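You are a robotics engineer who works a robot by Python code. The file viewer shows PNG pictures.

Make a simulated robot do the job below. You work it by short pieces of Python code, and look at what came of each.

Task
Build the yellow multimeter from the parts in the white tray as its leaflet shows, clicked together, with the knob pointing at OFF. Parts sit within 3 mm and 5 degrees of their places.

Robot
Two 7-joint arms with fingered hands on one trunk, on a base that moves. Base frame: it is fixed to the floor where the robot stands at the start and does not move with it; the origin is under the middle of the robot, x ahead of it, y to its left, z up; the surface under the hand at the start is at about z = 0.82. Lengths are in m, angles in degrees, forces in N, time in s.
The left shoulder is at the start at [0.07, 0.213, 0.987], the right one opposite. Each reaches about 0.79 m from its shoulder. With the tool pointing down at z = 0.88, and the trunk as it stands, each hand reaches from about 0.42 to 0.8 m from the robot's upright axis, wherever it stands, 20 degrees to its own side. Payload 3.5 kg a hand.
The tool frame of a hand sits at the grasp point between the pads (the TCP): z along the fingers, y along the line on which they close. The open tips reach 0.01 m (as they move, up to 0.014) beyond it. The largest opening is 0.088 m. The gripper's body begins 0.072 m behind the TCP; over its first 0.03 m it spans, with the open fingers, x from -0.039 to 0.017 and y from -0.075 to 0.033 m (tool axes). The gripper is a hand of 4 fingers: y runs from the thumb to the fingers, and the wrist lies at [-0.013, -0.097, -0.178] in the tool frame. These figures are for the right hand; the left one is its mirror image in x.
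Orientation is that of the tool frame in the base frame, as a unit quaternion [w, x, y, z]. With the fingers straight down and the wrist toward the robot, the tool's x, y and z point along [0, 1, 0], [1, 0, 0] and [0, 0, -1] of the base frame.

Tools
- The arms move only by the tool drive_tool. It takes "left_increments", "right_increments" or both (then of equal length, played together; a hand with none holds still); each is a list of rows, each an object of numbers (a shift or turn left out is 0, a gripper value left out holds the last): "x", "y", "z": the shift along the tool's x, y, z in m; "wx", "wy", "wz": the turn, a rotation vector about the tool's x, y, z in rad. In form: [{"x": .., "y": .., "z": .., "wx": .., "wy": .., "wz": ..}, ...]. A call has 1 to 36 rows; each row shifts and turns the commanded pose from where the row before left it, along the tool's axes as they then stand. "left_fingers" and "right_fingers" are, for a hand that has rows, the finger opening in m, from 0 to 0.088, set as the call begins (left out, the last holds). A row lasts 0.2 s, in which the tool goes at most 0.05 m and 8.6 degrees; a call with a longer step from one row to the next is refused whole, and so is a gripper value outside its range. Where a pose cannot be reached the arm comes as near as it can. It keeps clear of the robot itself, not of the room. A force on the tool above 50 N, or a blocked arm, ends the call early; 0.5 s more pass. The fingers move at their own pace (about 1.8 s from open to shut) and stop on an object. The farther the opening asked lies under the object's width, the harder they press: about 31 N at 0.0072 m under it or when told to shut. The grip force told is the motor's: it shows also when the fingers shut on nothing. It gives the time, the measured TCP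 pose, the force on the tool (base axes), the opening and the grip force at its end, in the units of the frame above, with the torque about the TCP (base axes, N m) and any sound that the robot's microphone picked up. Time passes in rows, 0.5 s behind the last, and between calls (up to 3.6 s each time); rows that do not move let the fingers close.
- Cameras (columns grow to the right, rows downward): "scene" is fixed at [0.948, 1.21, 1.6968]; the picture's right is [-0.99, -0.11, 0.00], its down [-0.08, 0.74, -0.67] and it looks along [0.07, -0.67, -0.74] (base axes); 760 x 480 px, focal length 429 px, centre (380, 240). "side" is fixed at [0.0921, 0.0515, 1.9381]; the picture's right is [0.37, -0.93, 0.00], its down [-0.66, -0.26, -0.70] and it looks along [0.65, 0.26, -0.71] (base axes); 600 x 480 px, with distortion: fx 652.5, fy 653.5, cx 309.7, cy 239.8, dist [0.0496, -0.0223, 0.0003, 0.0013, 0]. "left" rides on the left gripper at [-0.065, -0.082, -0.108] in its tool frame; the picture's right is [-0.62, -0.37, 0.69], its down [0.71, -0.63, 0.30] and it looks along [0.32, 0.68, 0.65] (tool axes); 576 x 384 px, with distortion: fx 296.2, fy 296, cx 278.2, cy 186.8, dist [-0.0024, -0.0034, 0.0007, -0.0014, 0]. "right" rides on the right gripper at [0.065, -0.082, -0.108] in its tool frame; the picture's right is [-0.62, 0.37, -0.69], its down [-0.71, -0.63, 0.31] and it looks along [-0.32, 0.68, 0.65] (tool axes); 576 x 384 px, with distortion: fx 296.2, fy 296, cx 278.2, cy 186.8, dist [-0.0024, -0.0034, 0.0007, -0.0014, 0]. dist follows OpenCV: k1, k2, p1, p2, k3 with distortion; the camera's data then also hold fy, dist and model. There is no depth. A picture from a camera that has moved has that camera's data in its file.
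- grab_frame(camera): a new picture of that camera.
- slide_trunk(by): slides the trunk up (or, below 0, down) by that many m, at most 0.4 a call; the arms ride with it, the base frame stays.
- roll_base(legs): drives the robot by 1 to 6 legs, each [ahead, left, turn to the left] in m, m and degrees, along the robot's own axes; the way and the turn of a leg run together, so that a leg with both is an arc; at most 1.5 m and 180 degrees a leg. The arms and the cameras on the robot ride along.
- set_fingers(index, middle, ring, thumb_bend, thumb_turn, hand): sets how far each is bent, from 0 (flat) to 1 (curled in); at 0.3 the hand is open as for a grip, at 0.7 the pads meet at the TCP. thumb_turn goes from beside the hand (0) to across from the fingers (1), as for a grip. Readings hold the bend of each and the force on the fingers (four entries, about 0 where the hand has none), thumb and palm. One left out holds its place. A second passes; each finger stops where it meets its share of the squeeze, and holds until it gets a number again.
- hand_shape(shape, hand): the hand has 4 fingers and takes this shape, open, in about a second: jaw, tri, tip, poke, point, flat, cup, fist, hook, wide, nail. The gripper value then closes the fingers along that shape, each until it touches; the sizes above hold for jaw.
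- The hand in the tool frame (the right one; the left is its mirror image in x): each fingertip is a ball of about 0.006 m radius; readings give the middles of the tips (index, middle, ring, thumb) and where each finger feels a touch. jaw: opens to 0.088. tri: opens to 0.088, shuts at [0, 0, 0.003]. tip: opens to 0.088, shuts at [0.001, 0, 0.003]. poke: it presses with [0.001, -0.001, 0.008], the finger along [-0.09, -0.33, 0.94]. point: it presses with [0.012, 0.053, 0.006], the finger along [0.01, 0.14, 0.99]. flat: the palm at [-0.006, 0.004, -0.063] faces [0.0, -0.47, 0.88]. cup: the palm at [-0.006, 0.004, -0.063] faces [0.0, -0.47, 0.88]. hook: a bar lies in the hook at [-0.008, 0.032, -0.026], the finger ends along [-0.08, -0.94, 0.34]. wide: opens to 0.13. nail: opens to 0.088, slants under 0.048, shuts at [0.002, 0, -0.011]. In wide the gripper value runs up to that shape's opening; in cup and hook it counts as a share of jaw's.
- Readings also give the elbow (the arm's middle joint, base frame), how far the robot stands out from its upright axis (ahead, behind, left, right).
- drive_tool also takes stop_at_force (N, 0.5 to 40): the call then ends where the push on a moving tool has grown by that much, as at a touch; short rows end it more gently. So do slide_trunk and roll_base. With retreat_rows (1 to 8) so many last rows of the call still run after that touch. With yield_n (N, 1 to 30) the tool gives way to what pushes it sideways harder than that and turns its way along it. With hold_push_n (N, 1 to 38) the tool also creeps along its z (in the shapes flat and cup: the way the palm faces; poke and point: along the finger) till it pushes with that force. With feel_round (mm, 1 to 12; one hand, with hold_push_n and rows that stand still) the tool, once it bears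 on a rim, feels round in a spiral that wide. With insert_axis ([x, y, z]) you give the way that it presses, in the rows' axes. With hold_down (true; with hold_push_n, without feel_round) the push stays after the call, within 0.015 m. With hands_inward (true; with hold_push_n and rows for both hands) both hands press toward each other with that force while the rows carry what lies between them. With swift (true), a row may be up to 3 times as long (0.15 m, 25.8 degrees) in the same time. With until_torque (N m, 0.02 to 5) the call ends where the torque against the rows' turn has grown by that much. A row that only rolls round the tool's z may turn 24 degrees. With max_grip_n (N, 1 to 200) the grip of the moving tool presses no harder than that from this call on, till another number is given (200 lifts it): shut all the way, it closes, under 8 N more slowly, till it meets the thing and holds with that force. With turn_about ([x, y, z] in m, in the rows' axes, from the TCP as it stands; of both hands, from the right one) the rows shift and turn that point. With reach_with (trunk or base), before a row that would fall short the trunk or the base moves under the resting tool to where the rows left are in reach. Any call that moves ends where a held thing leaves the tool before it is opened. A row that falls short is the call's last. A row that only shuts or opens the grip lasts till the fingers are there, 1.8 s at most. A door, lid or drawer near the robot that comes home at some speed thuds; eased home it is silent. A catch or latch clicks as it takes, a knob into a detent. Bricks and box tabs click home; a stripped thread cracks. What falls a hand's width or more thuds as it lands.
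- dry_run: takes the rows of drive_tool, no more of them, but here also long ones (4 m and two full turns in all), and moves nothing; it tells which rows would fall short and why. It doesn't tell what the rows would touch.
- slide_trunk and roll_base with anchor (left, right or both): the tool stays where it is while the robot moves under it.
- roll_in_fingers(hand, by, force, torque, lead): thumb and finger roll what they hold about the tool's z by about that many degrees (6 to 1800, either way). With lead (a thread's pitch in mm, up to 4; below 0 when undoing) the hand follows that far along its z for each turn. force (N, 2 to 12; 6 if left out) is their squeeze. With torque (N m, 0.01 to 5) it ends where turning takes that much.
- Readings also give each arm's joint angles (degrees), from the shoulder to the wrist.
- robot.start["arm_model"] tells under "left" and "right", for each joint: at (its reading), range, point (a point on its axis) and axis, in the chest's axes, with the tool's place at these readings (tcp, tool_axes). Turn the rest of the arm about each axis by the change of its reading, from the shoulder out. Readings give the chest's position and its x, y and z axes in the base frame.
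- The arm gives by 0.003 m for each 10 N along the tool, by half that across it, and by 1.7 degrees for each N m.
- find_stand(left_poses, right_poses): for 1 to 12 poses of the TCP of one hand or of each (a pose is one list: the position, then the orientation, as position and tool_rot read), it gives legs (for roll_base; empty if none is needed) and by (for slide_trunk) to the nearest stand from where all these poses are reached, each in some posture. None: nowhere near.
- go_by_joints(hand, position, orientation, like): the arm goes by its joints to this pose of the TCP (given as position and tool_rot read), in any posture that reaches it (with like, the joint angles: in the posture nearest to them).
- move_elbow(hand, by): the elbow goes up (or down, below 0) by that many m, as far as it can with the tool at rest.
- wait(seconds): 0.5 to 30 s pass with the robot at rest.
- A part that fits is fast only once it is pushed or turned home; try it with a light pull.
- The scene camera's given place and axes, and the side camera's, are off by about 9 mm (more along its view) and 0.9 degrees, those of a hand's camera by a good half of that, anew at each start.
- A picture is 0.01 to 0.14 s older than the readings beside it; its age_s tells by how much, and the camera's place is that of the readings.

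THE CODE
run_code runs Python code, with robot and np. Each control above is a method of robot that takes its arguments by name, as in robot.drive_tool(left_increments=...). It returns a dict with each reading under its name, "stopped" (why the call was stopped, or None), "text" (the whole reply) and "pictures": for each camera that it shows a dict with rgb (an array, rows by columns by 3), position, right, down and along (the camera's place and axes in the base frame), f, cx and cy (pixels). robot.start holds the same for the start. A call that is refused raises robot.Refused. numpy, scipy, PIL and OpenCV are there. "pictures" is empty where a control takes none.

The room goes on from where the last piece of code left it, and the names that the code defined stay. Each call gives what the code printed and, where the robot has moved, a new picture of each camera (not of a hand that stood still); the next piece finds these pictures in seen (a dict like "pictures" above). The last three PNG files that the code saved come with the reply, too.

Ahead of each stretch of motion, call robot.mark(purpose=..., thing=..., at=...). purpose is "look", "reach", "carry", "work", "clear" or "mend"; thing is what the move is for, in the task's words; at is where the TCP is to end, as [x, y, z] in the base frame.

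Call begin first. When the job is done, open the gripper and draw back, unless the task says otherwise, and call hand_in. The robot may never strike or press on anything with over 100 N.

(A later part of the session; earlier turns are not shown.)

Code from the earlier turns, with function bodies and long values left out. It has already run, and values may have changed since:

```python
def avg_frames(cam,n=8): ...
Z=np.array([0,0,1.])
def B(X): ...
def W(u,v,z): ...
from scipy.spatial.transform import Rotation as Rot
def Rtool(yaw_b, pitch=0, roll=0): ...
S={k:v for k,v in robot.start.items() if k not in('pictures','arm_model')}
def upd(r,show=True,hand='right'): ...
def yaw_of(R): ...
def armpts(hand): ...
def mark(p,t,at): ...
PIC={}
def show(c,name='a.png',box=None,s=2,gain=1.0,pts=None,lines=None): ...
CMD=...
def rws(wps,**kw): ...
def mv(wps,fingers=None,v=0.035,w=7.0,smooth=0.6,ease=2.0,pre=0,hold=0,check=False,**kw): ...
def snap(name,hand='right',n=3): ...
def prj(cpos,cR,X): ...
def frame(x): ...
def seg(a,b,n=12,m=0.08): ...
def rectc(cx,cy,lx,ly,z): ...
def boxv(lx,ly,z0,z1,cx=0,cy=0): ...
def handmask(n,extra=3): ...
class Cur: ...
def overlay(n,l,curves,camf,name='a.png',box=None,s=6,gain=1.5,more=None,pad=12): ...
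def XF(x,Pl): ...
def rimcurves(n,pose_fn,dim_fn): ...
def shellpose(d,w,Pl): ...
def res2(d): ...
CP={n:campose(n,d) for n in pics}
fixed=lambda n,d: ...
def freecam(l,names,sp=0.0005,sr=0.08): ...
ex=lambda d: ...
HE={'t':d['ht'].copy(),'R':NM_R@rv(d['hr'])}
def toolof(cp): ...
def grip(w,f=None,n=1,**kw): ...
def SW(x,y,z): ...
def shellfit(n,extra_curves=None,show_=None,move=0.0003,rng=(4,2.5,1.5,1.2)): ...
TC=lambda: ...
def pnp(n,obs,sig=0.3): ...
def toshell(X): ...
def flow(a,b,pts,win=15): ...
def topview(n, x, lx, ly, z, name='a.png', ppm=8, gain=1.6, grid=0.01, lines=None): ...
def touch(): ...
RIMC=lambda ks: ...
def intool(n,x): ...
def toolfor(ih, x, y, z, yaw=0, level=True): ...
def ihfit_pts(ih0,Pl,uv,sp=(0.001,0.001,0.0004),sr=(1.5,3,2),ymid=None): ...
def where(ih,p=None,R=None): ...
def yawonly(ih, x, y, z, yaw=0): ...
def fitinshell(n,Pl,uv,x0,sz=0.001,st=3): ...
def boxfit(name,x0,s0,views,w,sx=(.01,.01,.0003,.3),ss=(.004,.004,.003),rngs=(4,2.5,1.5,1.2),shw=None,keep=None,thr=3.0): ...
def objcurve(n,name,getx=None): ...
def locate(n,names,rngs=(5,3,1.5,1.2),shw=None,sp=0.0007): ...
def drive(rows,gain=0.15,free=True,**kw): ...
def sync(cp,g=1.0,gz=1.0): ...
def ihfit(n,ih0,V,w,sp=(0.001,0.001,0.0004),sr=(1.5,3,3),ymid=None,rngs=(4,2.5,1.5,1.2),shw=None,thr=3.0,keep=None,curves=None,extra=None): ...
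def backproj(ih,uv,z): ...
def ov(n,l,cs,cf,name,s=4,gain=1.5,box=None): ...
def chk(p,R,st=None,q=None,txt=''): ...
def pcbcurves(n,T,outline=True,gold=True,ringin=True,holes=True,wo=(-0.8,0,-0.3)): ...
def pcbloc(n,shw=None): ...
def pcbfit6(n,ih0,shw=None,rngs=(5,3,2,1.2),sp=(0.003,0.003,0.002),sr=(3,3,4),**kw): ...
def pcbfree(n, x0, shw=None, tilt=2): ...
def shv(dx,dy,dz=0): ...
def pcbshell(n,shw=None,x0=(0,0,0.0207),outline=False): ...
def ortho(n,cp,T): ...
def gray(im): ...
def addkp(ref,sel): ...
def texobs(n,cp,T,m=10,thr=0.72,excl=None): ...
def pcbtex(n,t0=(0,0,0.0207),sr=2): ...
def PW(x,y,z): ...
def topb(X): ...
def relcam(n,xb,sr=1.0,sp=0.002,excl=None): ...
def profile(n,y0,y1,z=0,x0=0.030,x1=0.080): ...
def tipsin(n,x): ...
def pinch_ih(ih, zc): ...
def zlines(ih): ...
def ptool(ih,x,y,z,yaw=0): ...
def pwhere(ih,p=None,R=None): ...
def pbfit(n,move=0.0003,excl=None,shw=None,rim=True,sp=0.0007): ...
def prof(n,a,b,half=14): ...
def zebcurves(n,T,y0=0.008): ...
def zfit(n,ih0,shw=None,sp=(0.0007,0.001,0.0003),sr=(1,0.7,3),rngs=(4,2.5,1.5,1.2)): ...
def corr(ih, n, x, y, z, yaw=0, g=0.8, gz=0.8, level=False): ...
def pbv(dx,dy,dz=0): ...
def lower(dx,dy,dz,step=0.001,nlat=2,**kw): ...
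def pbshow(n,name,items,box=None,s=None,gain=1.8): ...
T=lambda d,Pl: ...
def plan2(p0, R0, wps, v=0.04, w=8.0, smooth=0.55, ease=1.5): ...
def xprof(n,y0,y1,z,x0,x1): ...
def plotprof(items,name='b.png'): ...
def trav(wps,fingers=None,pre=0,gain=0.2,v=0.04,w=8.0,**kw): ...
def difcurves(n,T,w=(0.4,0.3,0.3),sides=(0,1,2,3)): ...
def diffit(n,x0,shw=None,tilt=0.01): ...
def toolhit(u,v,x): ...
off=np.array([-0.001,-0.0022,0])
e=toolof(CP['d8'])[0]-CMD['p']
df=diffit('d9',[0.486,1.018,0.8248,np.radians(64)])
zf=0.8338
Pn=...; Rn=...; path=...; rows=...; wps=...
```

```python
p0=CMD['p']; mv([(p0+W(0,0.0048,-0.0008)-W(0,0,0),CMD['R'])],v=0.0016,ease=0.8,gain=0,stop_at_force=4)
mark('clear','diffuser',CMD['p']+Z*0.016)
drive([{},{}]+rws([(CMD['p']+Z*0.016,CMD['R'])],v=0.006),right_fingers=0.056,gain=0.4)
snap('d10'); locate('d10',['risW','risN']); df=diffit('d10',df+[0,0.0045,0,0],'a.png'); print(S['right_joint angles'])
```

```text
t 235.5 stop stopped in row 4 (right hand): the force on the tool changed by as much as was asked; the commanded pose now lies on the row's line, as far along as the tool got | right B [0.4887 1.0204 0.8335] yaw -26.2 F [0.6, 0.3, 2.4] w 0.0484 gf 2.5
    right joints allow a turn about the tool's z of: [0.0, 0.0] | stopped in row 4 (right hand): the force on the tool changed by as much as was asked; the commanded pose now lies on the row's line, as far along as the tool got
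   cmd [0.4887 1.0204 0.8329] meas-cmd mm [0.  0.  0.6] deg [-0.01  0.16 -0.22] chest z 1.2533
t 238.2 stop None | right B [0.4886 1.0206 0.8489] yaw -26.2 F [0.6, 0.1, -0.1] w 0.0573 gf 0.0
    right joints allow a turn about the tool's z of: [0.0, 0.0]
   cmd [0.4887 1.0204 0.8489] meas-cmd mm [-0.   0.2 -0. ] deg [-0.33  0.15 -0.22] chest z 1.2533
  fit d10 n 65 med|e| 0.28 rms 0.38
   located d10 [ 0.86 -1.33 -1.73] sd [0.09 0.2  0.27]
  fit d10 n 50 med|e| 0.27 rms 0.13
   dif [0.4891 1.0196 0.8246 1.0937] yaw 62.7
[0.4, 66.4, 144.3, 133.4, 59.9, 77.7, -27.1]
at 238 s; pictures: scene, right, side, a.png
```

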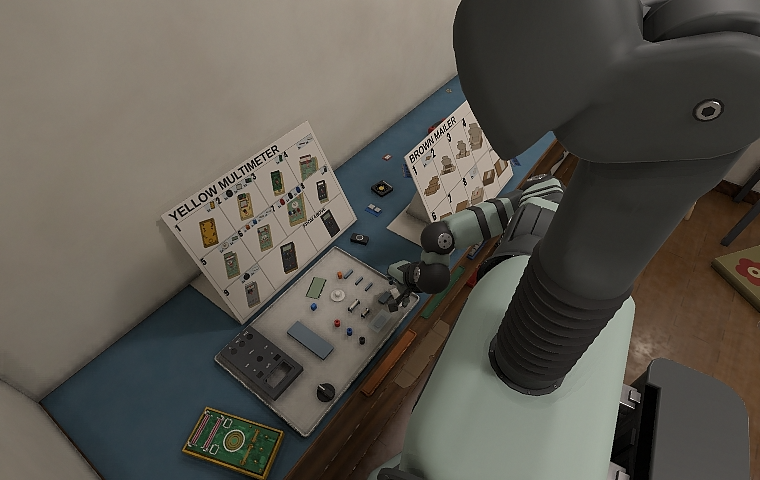

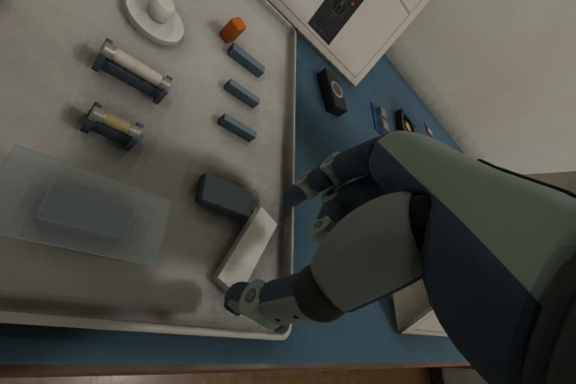

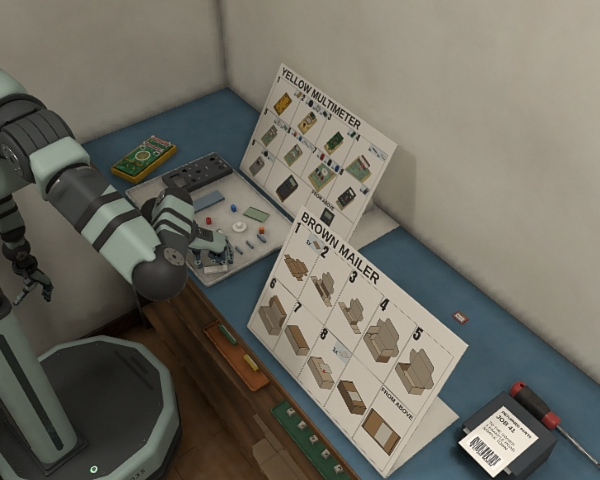

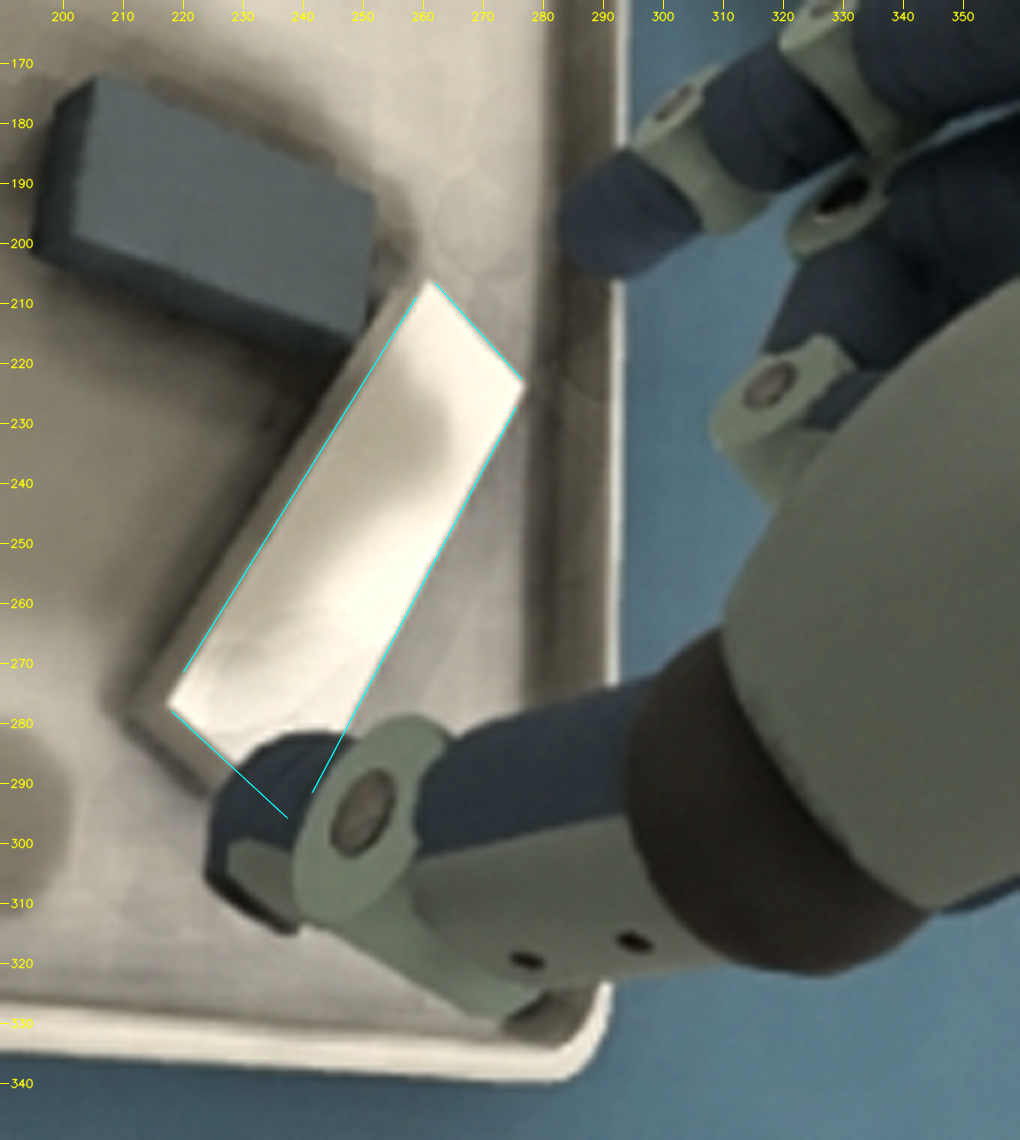

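```python
print(B(np.array(S['right_elbow'])))
yd=np.degrees(df[3]); Pp=XF(df,[[0,0.006,0]])[0]; print(B(Pp)); R=Rtool(yd)
tgt=Pp-R@[0.0016,-0.0003,0]; tgt[2]=0.8365
mark('reach','diffuser',[tgt[0],tgt[1],0.822])
upd(robot.hand_shape(shape='nail',hand='right'))
trav([(W(0.490,1.019,0.847),Rtool(15)),(tgt,R)],fingers=0.022,gain=0.3,w=8)
print(S['right_joint angles'],B(np.array(S['right_elbow'])),S['right_fingertips'])
snap('d11'); locate('d11',['risW']); df2=diffit('d11',df,'a.png'); tipsin('d11',df2);
```

```text
[0.2914 0.824  1.1211]
[0.4838 1.0224 0.8246]
t 239.1 stop None | right B [0.4892 1.0203 0.8486] yaw -26.2 F [0.5, -0.1, 0.0] w 0.0798 gf 0.0
t 243.2 stop None | right B [0.4852 1.0217 0.8371] yaw 62.6 F [0.1, 0.0, 0.3] w 0.0227 gf 0.1
    right joints allow a turn about the tool's z of: [80.0, -50.0]
   cmd [0.4853 1.0219 0.8365] meas-cmd mm [-0.2 -0.2  0.6] deg [-0.    0.11 -0.07] chest z 1.2533
[48.5, 88.4, 84.7, 116.6, 16.8, -2.3, -128.6] [0.2978 0.7934 1.2246] [[0.0015, 0.0175, -0.011], [-0.0074, -0.0027, -0.0408], [-0.0208, -0.006, -0.0469], [0.002, -0.0179, -0.0124]]
  fit d11 n 23 med|e| 0.15 rms 0.19
   located d11 [-0.03 -0.33  0.5 ] sd [0.5  0.19 0.42]
  fit d11 n 33 med|e| 0.11 rms 0.21
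   dif [0.4883 1.0204 0.8247 1.1047] yaw 63.3
   tips in part: index [17.   4.3 24.1] thumb [-18.4   5.3  25.5] []
at 243 s; pictures: scene, right, side, a.png
```

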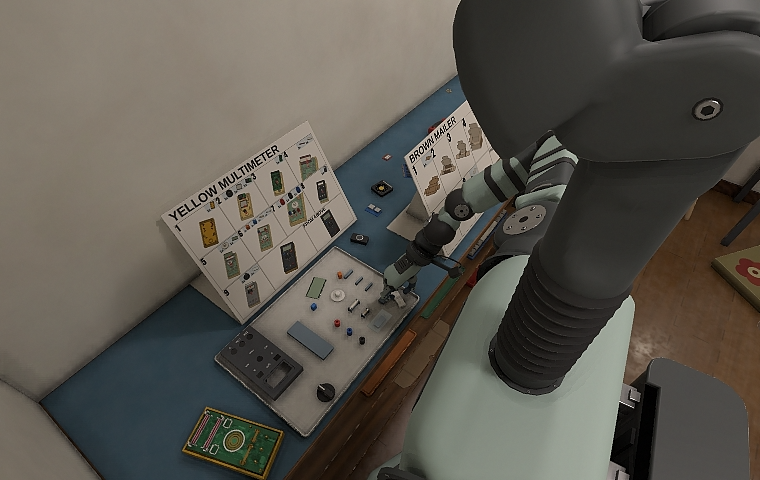

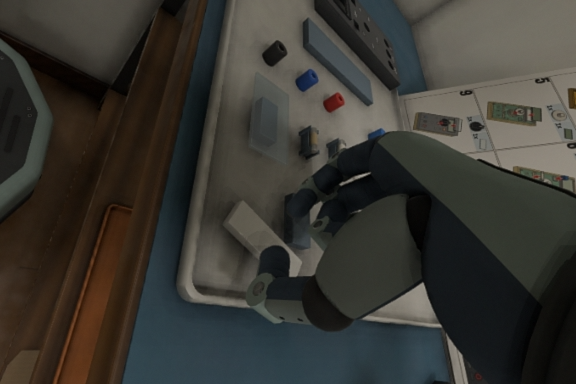

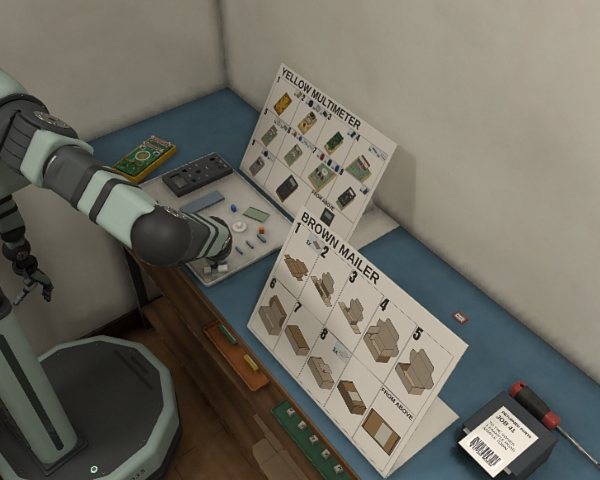

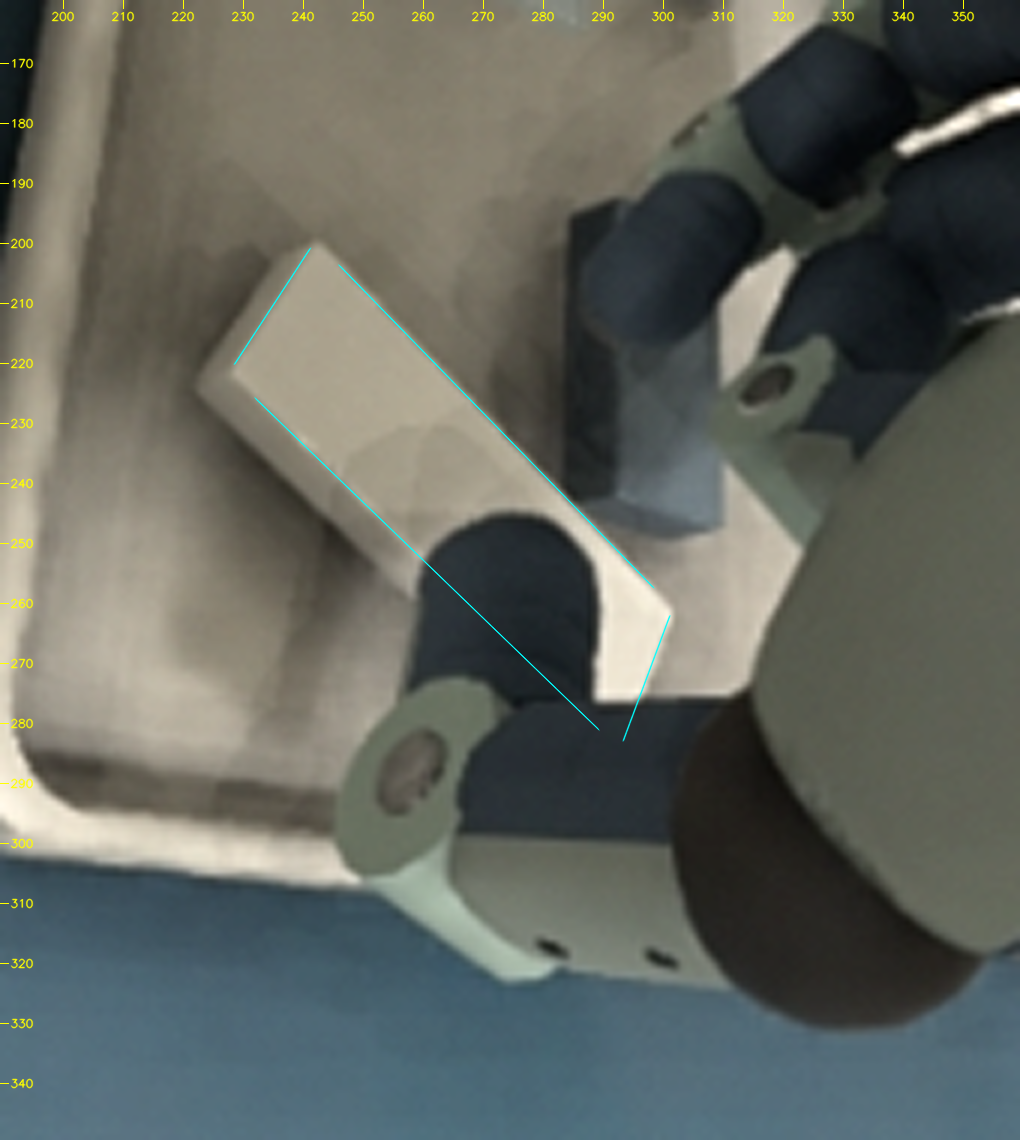

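```python
df=df2; R=Rtool(np.degrees(df[3]),-1.5); sh=frame(df)[1]@[0.0016,0.0012,0]
p1=CMD['p']+sh-Z*0.014
rows=rws([(p1,R)],v=0.005,ease=1); dd=R.T@(-Z)*0.0012; rows+=[dict(x=float(dd[0]),y=float(dd[1]),z=float(dd[2]))]*8
drive(rows,free=False,stop_at_force=3.0); print(S['right_fingertips'],S['right_finger forces'],touch())
snap('d12'); df3=diffit('d12',df,'a.png'); tipsin('d12',df3);
```

```text
t 245.0 stop stopped in row 7 (right hand): the force on the tool changed by as much as was asked; the commanded pose now lies on the row's line, as far along as the tool got | right B [0.4849 1.0247 0.8227] yaw 63.2 F [-0.5, 0.0, 1.1] w 0.0222 gf 0.0
    right joints allow a turn about the tool's z of: [90.0, -50.0] | stopped in row 7 (right hand): the force on the tool changed by as much as was asked; the commanded pose now lies on the row's line, as far along as the tool got
   cmd [0.4849 1.0247 0.8225] meas-cmd mm [0.  0.  0.2] deg [-0.3   0.48 -0.13] chest z 1.2533
[[0.0015, 0.0175, -0.011], [-0.0074, -0.0027, -0.0408], [-0.0208, -0.006, -0.0469], [0.002, -0.0179, -0.0124]] [0.0, 0.0, 0.1, 0.0, 0.7, 0.1] ['right_touch: [-, -, -, [-0.0007, -0.0363, -0.0096]]']
  fit d12 n 33 med|e| 0.13 rms 0.21
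   dif [0.4875 1.0217 0.8247 1.1127] yaw 63.8
   tips in part: index [19.1  5.1 10. ] thumb [-16.3   5.9  10.7] ['right_touch: [-, -, -, [-0.0007, -0.0363, -0.0096]]']
at 245 s; pictures: scene, right, side, a.png
```

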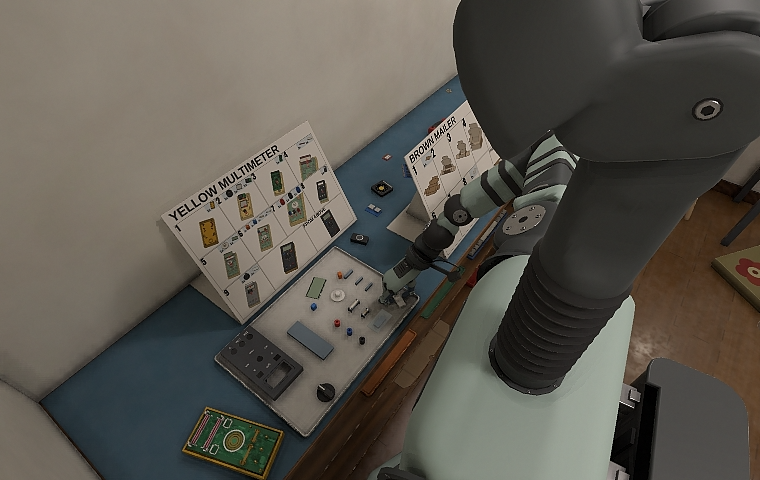

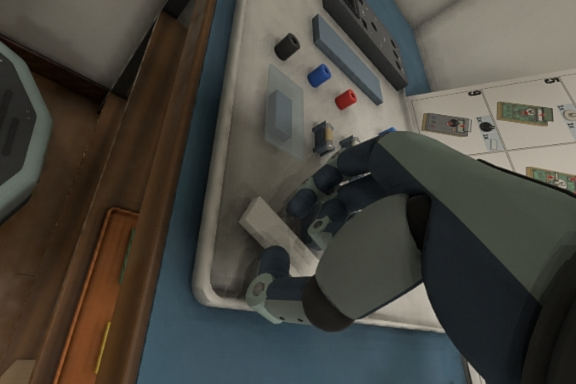

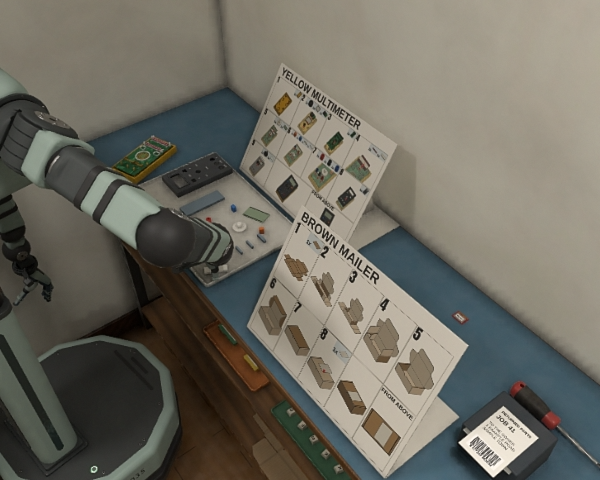

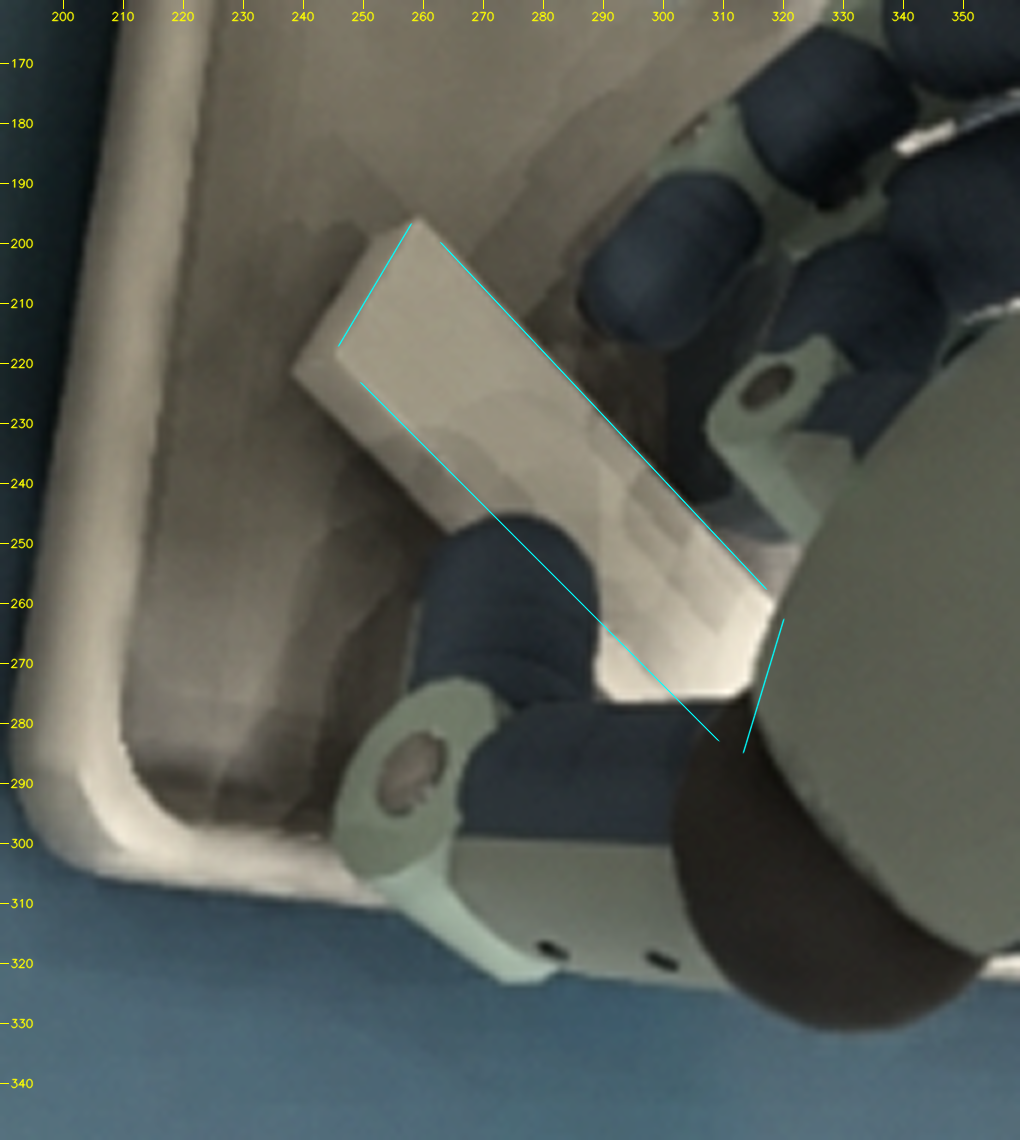

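```python
Q=frame(df3)[1]; p0=CMD['p']; R=CMD['R']
mark('mend','diffuser',p0+Q@[0.001,0.0125,-0.004])
rows=plan2(p0,R,[(p0+Q@[0.0003,0.002,0.0015],R),(p0+Q@[0.0009,0.0125,0.0008],R)],v=0.004,ease=1)[0]; dd=R.T@(-Z)*0.0012; rows+=[dict(x=float(dd[0]),y=float(dd[1]),z=float(dd[2]))]*8
drive(rows,free=False,stop_at_force=3.0); print(S['right_fingertips'],S['right_finger forces'],touch())
snap('d13'); df4=diffit('d13',df3,'a.png'); tipsin('d13',df4);
```

```text
t 247.9 stop stopped in row 12 (right hand): the force on the tool changed by as much as was asked; the commanded pose now lies on the row's line, as far along as the tool got | right B [0.4744 1.0307 0.8181] yaw 63.0 F [-0.2, -1.3, 1.3] w 0.0222 gf 0.1
    right joints allow a turn about the tool's z of: [130.0, -50.0] | stopped in row 12 (right hand): the force on the tool changed by as much as was asked; the commanded pose now lies on the row's line, as far along as the tool got
   cmd [0.4744 1.0307 0.8179] meas-cmd mm [0.  0.  0.2] deg [-0.3   0.37 -0.29] chest z 1.2533
[[0.0015, 0.0175, -0.011], [-0.0074, -0.0027, -0.0408], [-0.0208, -0.006, -0.0469], [0.0019, -0.0179, -0.0106]] [0.0, 0.0, 0.0, 0.0, 1.8, 0.0] ['right_touch: [-, -, -, [0.0001, -0.0154, -0.0045]]']
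  fit d13 n 22 med|e| 0.06 rms 0.21
   dif [0.4853 1.0224 0.8247 1.0947] yaw 62.7
   tips in part: index [20.  15.2  6.5] thumb [-15.3  15.3   5.3] ['right_touch: [-, -, -, [0.0001, -0.0154, -0.0045]]']
at 248 s; pictures: scene, right, side, a.png
```

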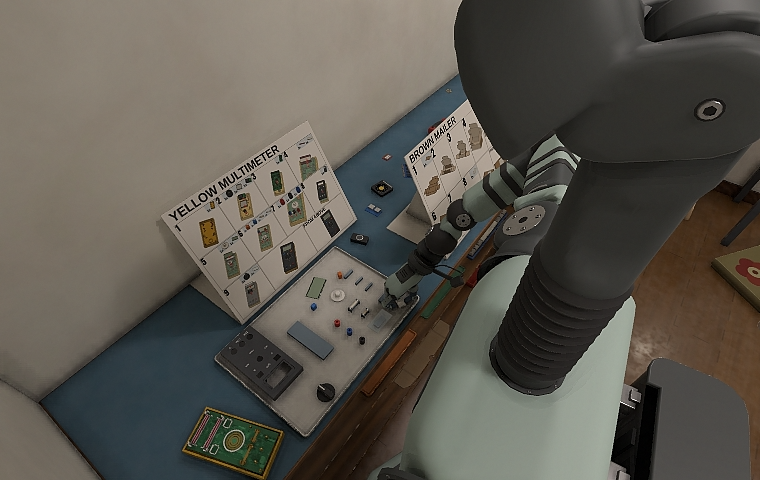

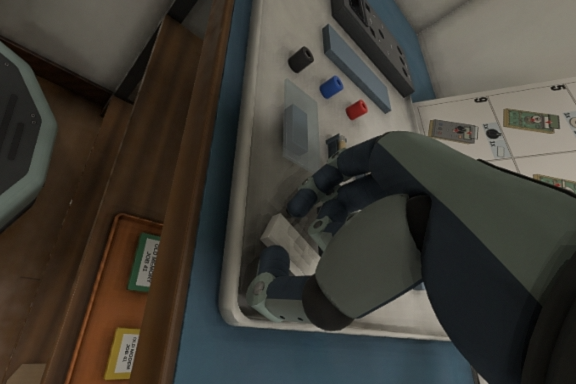

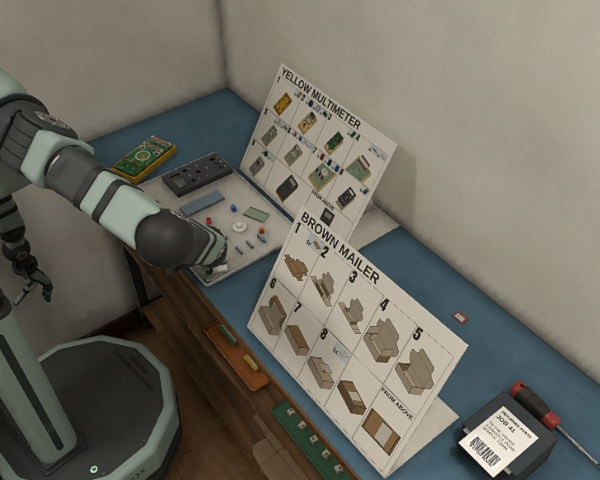

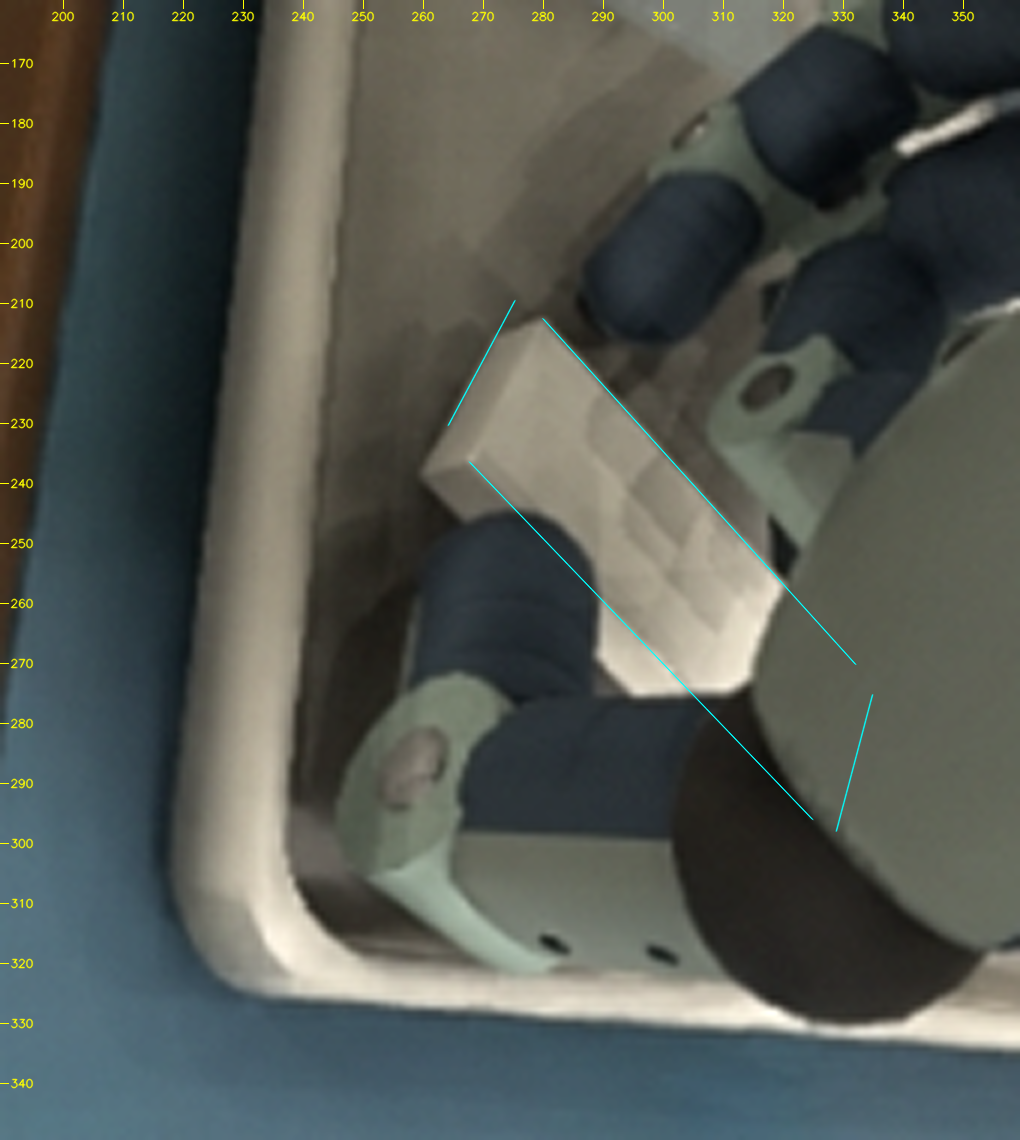

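```python
drive([{}]*2,hold_push_n=3.0,gain=0); print(touch())
grip(0.0,5,n=4,hold_push_n=3.0); print(touch())
snap('d14'); show(PIC['d14'],'a.png',(220,170,350,320),7,1.9)
```

```text
t 248.7 stop None | right B [0.4755 1.0314 0.8193] yaw 63.2 F [0.7, -0.7, 2.4] w 0.0228 gf 0.1
    right joints allow a turn about the tool's z of: [130.0, -50.0]
   cmd [0.4744 1.0307 0.8187] meas-cmd mm [1.1 0.7 0.6] deg [-0.18  0.37 -0.13] chest z 1.2533
['right_touch: [[0.0046, 0.0143, -0.0055], -, -, [0.002, -0.0175, -0.0058]]']
t 250.0 stop None | right B [0.4752 1.0312 0.8194] yaw 63.0 F [1.4, -0.1, 2.3] w 0.0131 gf 5.2
    right joints allow a turn about the tool's z of: [130.0, -50.0]
   cmd [0.4744 1.0307 0.8189] meas-cmd mm [0.8 0.5 0.5] deg [-0.3   0.37 -0.29] chest z 1.2533
   tips [[0.0032, 0.0121, -0.0118], [-0.0072, -0.0028, -0.0429], [-0.0208, -0.0064, -0.0502], [0.002, -0.013, -0.0119]] ff [5.2, 0.1, 0.0, 0.0, 3.6, 0.0]
['right_touch: [[0.0034, 0.0087, -0.0089], -, -, [0.0006, -0.009, -0.0101]]']
at 250 s; pictures: scene, right, side, a.png
```

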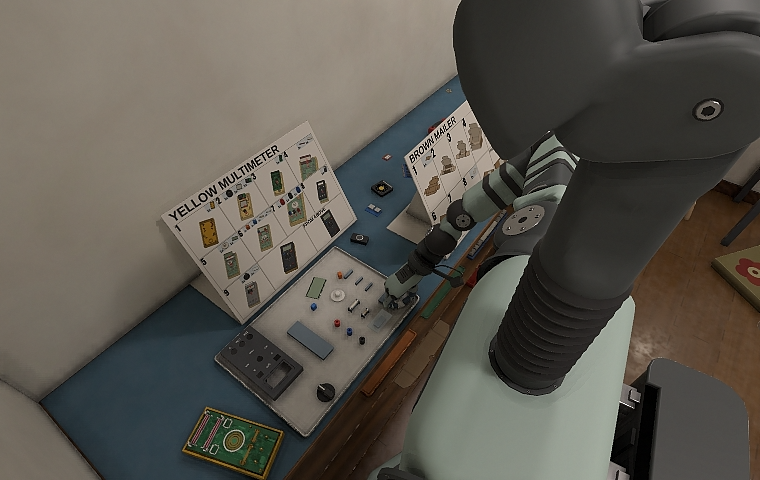

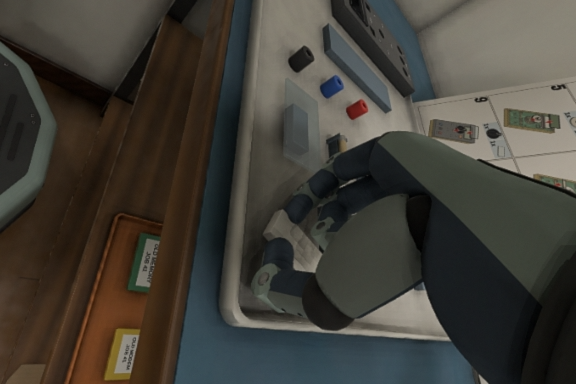

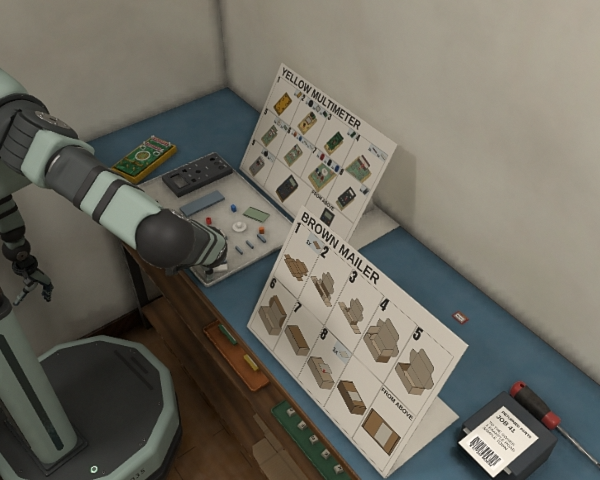

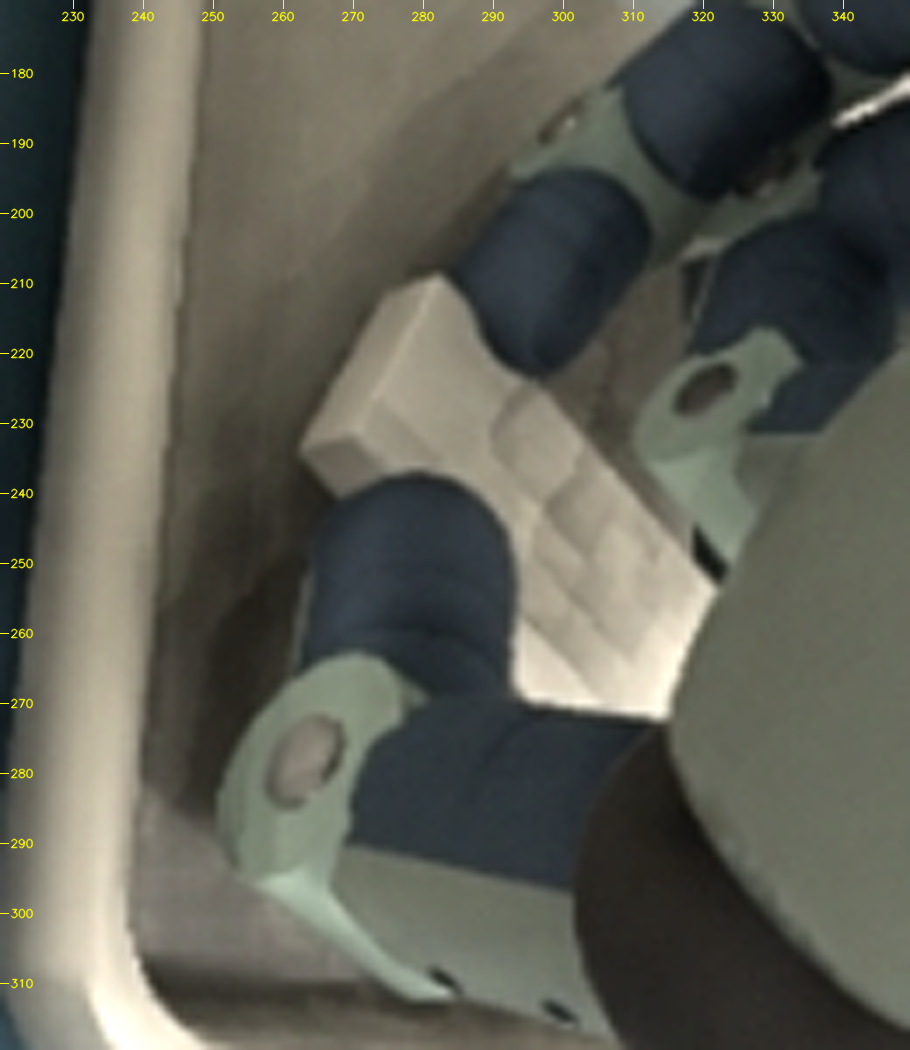

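```python
mark('carry','diffuser',PW(0.054,0.018,0.001))
dd=CMD['R'].T@Z; drive([dict(x=float(dd[0]*s),y=float(dd[1]*s),z=float(dd[2]*s)) for s in (0.003,0.007,0.006)],gain=0.3)
print(S['right_fingertips'],S['right_finger forces'],touch())
snap('d15'); show(PIC['d15'],'a.png',(220,170,350,320),7,1.9)
c=avg_frames('side',6); show(c,'b.png',(185,235,255,295),12,1.4)
```

```text
t 251.0 stop None | right B [0.4747 1.0306 0.8349] yaw 63.0 F [0.1, -0.2, 0.9] w 0.0116 gf 5.0
    right joints allow a turn about the tool's z of: [130.0, -50.0]
   cmd [0.4744 1.0307 0.8349] meas-cmd mm [ 0.3 -0.2  0. ] deg [-0.3   0.37 -0.29] chest z 1.2533
[[0.0013, 0.0111, -0.0106], [-0.0072, -0.0018, -0.0478], [-0.0208, -0.0052, -0.0536], [0.0015, -0.013, -0.0109]] [3.8, 0.0, 0.0, 0.0, 3.7, 0.1] ['right_touch: [[0.0018, 0.0067, -0.011], -, -, [0.0028, -0.0087, -0.0099]]']
at 251 s; pictures: scene, right, side, a.png, b.png
```

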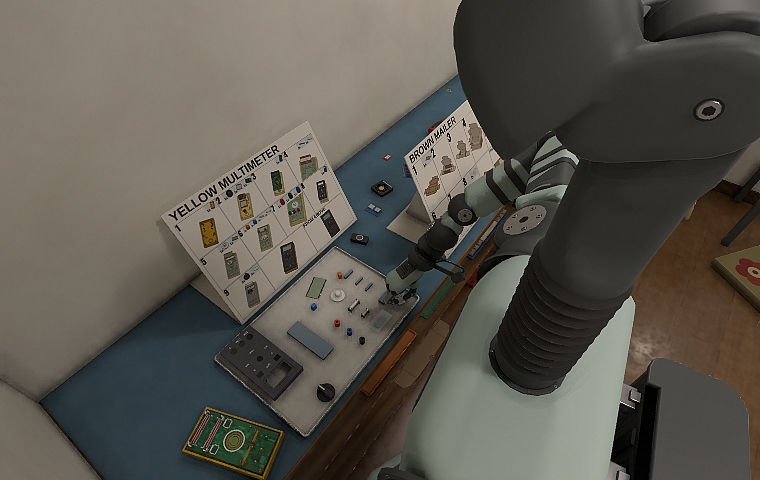

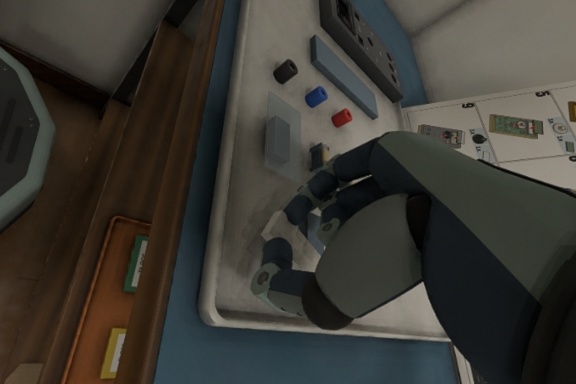

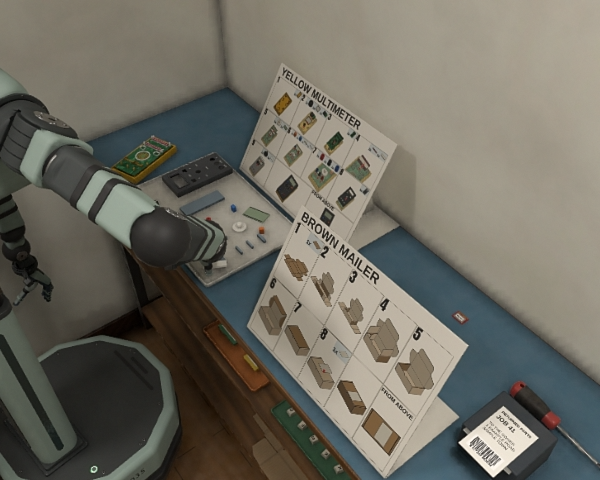

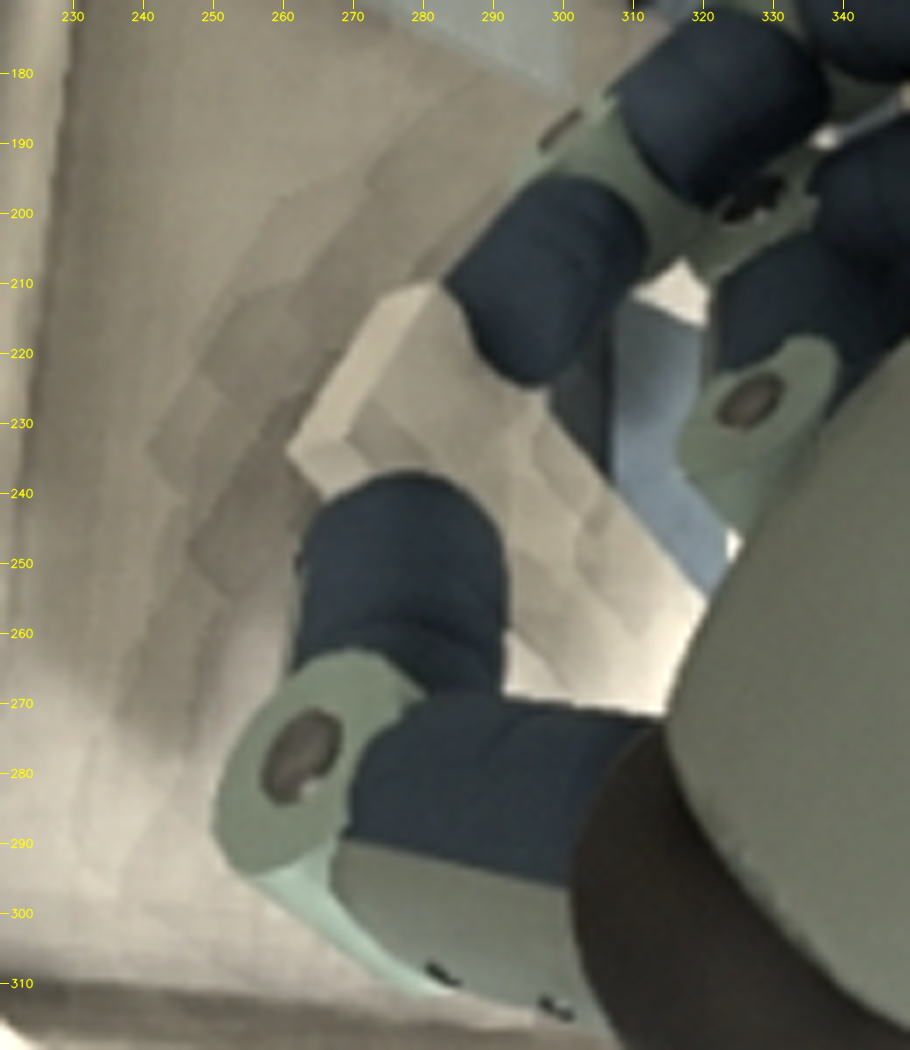

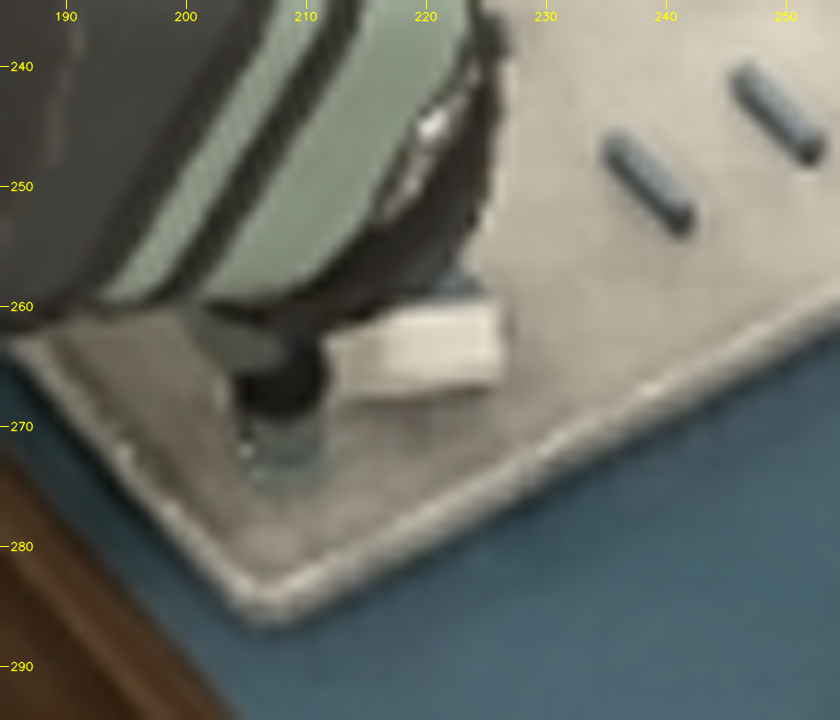

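```python
print(flow('d14','d15',[(264,233),(279,212),(310,240)],11))
HD=0.005; DV=boxv(0.016,0.052,0,HD)
Pl=np.array([[-0.008,0.026,HD],[0.008,0.026,HD],[-0.008,0.026,0],[0.008,0.026,0]])
a=intool('d14',df3); print(a[0]*1e3)
ih14=ihfit_pts(a,Pl,[(270.3,231.5),(282.6,208.6),(262.3,233.3),(275,211.3)],sp=(0.003,0.003,0.0005),sr=(0.3,0.3,3))
def difc2(n,T,w=(0.4,0.3,0.3)):
    r=rectc(0,0,0.016,0.052,HD); b=rectc(0,0,0.016,0.052,0)
    return [Cur(n,lambda d:T(d,seg(r[1],r[2],30,0.02)),w),Cur(n,lambda d:T(d,seg(b[2],b[3],12,0.08)),w),Cur(n,lambda d:T(d,seg(b[3],b[3]-[0,0.005,0],5,0.1)),w),Cur(n,lambda d:T(d,seg(r[2],b[2],4,0.2)),w),
            Cur(n,lambda d:T(d,seg(r[2],r[3],12,0.08)),None,thr=1.2),Cur(n,lambda d:T(d,seg(r[3],b[3],4,0.2)),None,thr=1.2)]
def dlines(ih):
    T=lambda P:prj(HE['t'],HE['R'],np.asarray(P)@ih[1].T+ih[0]); V=DV
    return [T(V[[4,5,6,7,4]]),T(V[[0,3,7]]),T(V[[3,2,6]])]
def dfit(n,ih0,shw=None,sp=(0.001,0.001,0.0005),sr=(1.5,3,2)):
    ih=ihfit(n,ih0,None,None,sp=sp,sr=sr,curves=difc2,rngs=(3,2,1.5,1.2))
    print('   euler',Rot.from_matrix(np.array([[0,1,0],[1,0,0],[0,0,-1.]]).T@ih[1]).as_euler('xyz',degrees=True).round(1))
    if shw: show(PIC[n],shw,(240,190,345,300),8,1.8,lines=dlines(ih))
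    return ih
ih14=dfit('d14',ih14,sr=(0.2,0.2,2)); ihd=dfit('d15',ih14,'a.png')
```

```text
[[-1.91  0.77  0.93]
 [-2.93  0.67  0.81]
 [-5.9  -4.24  0.91]]
[-15.3443  -2.8059  -5.4308]
   in hand [-16.16  -1.05  -5.48] [0.06 0.11 2.53] sd [0.29 0.53 0.46] [0.28 0.29 0.6 ] res [-0.4 -0.2 -0.3 -0.1  0.3  0.4  0.4 -0.1]
  fit d14 n 37 med|e| 0.16 rms 0.29
   in hand [-15.79  -1.01  -5.77] [-0.12 -0.17 -1.17] sd [0.24 0.42 0.42] [0.2  0.19 0.36]
   euler [-0.2  1.1 -0.7]
  fit d15 n 37 med|e| 0.31 rms 0.33
   in hand [-14.98  -2.61  -5.62] [-2.74  2.12  1.18] sd [0.29 0.43 0.43] [0.9  0.68 0.41]
   euler [ 2.  -1.5 -1.9]
at 251 s; pictures: a.png
```

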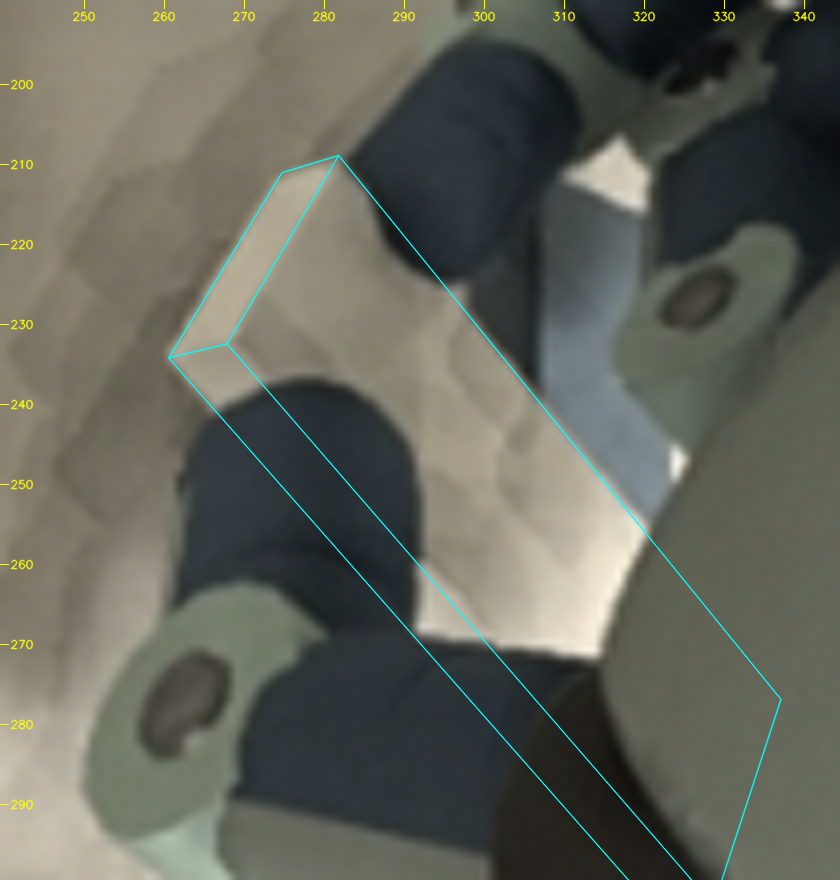

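```python
hov=ptool(ihd,0.054,0,0.014); print(B(hov[0]),yaw_of(hov[1]))
trav([(CMD['p']+W(0.004,0.01,0.022)-W(0,0,0),CMD['R'],0.015),(W(0.53,1.25,0.872),Rtool(40,-1)),(hov[0]+W(0,-0.03,0.015)-W(0,0,0),hov[1]),(*hov,0.015)],v=0.036)
print(S['right_fingertips'],touch(),S['right_joint angles'])
snap('d16'); pbfit('d16'); ihd2=dfit('d16',ihd,'a.png',sr=(2,4,2)); pwhere(ihd2,*toolof(CP['d16']));
c=avg_frames('side',8); show(c,'b.png',(130,115,190,170),14,1.6)
```

```text
[0.5901 1.5085 0.8514] 22.55674131771154
t 255.1 stop None | right B [0.5905 1.5104 0.8508] yaw 22.8 F [0.2, 0.2, -0.4] w 0.0109 gf 4.9
    right joints allow a turn about the tool's z of: [10.0, -80.0]
   cmd [0.5901 1.5085 0.8514] meas-cmd mm [ 0.4  1.9 -0.6] deg [-0.24  0.01  0.23] chest z 1.2531
[[0.0013, 0.0111, -0.0106], [-0.0072, -0.0018, -0.0478], [-0.0208, -0.0052, -0.0536], [0.002, -0.0141, -0.0111]] ['right_touch: [[-0.0004, 0.0067, -0.007], -, -, [-0.0011, -0.0092, -0.0048]]'] [62.4, -13.0, 93.2, 58.2, 50.7, 54.3, -58.4]
   board [0.543  1.4749 0.8436 0.3568] moved [ 0.08 -0.01 -0.   -0.22] n 36 med 0.19 cam [-0.33  0.19  0.88] sd [0.28 0.31 0.2 ]
  fit d16 n 32 med|e| 0.14 rms 0.26
   in hand [-14.34  -3.15  -5.2 ] [ 0.55 -0.54  2.83] sd [0.31 0.43 0.43] [1.04 0.8  0.5 ]
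   euler [ 1.4 -1.  -4.7]
   part on board mm [54.41  3.06 13.66] rpy [-0.79  0.48 -2.43]
at 255 s; pictures: scene, right, side, a.png, b.png
```

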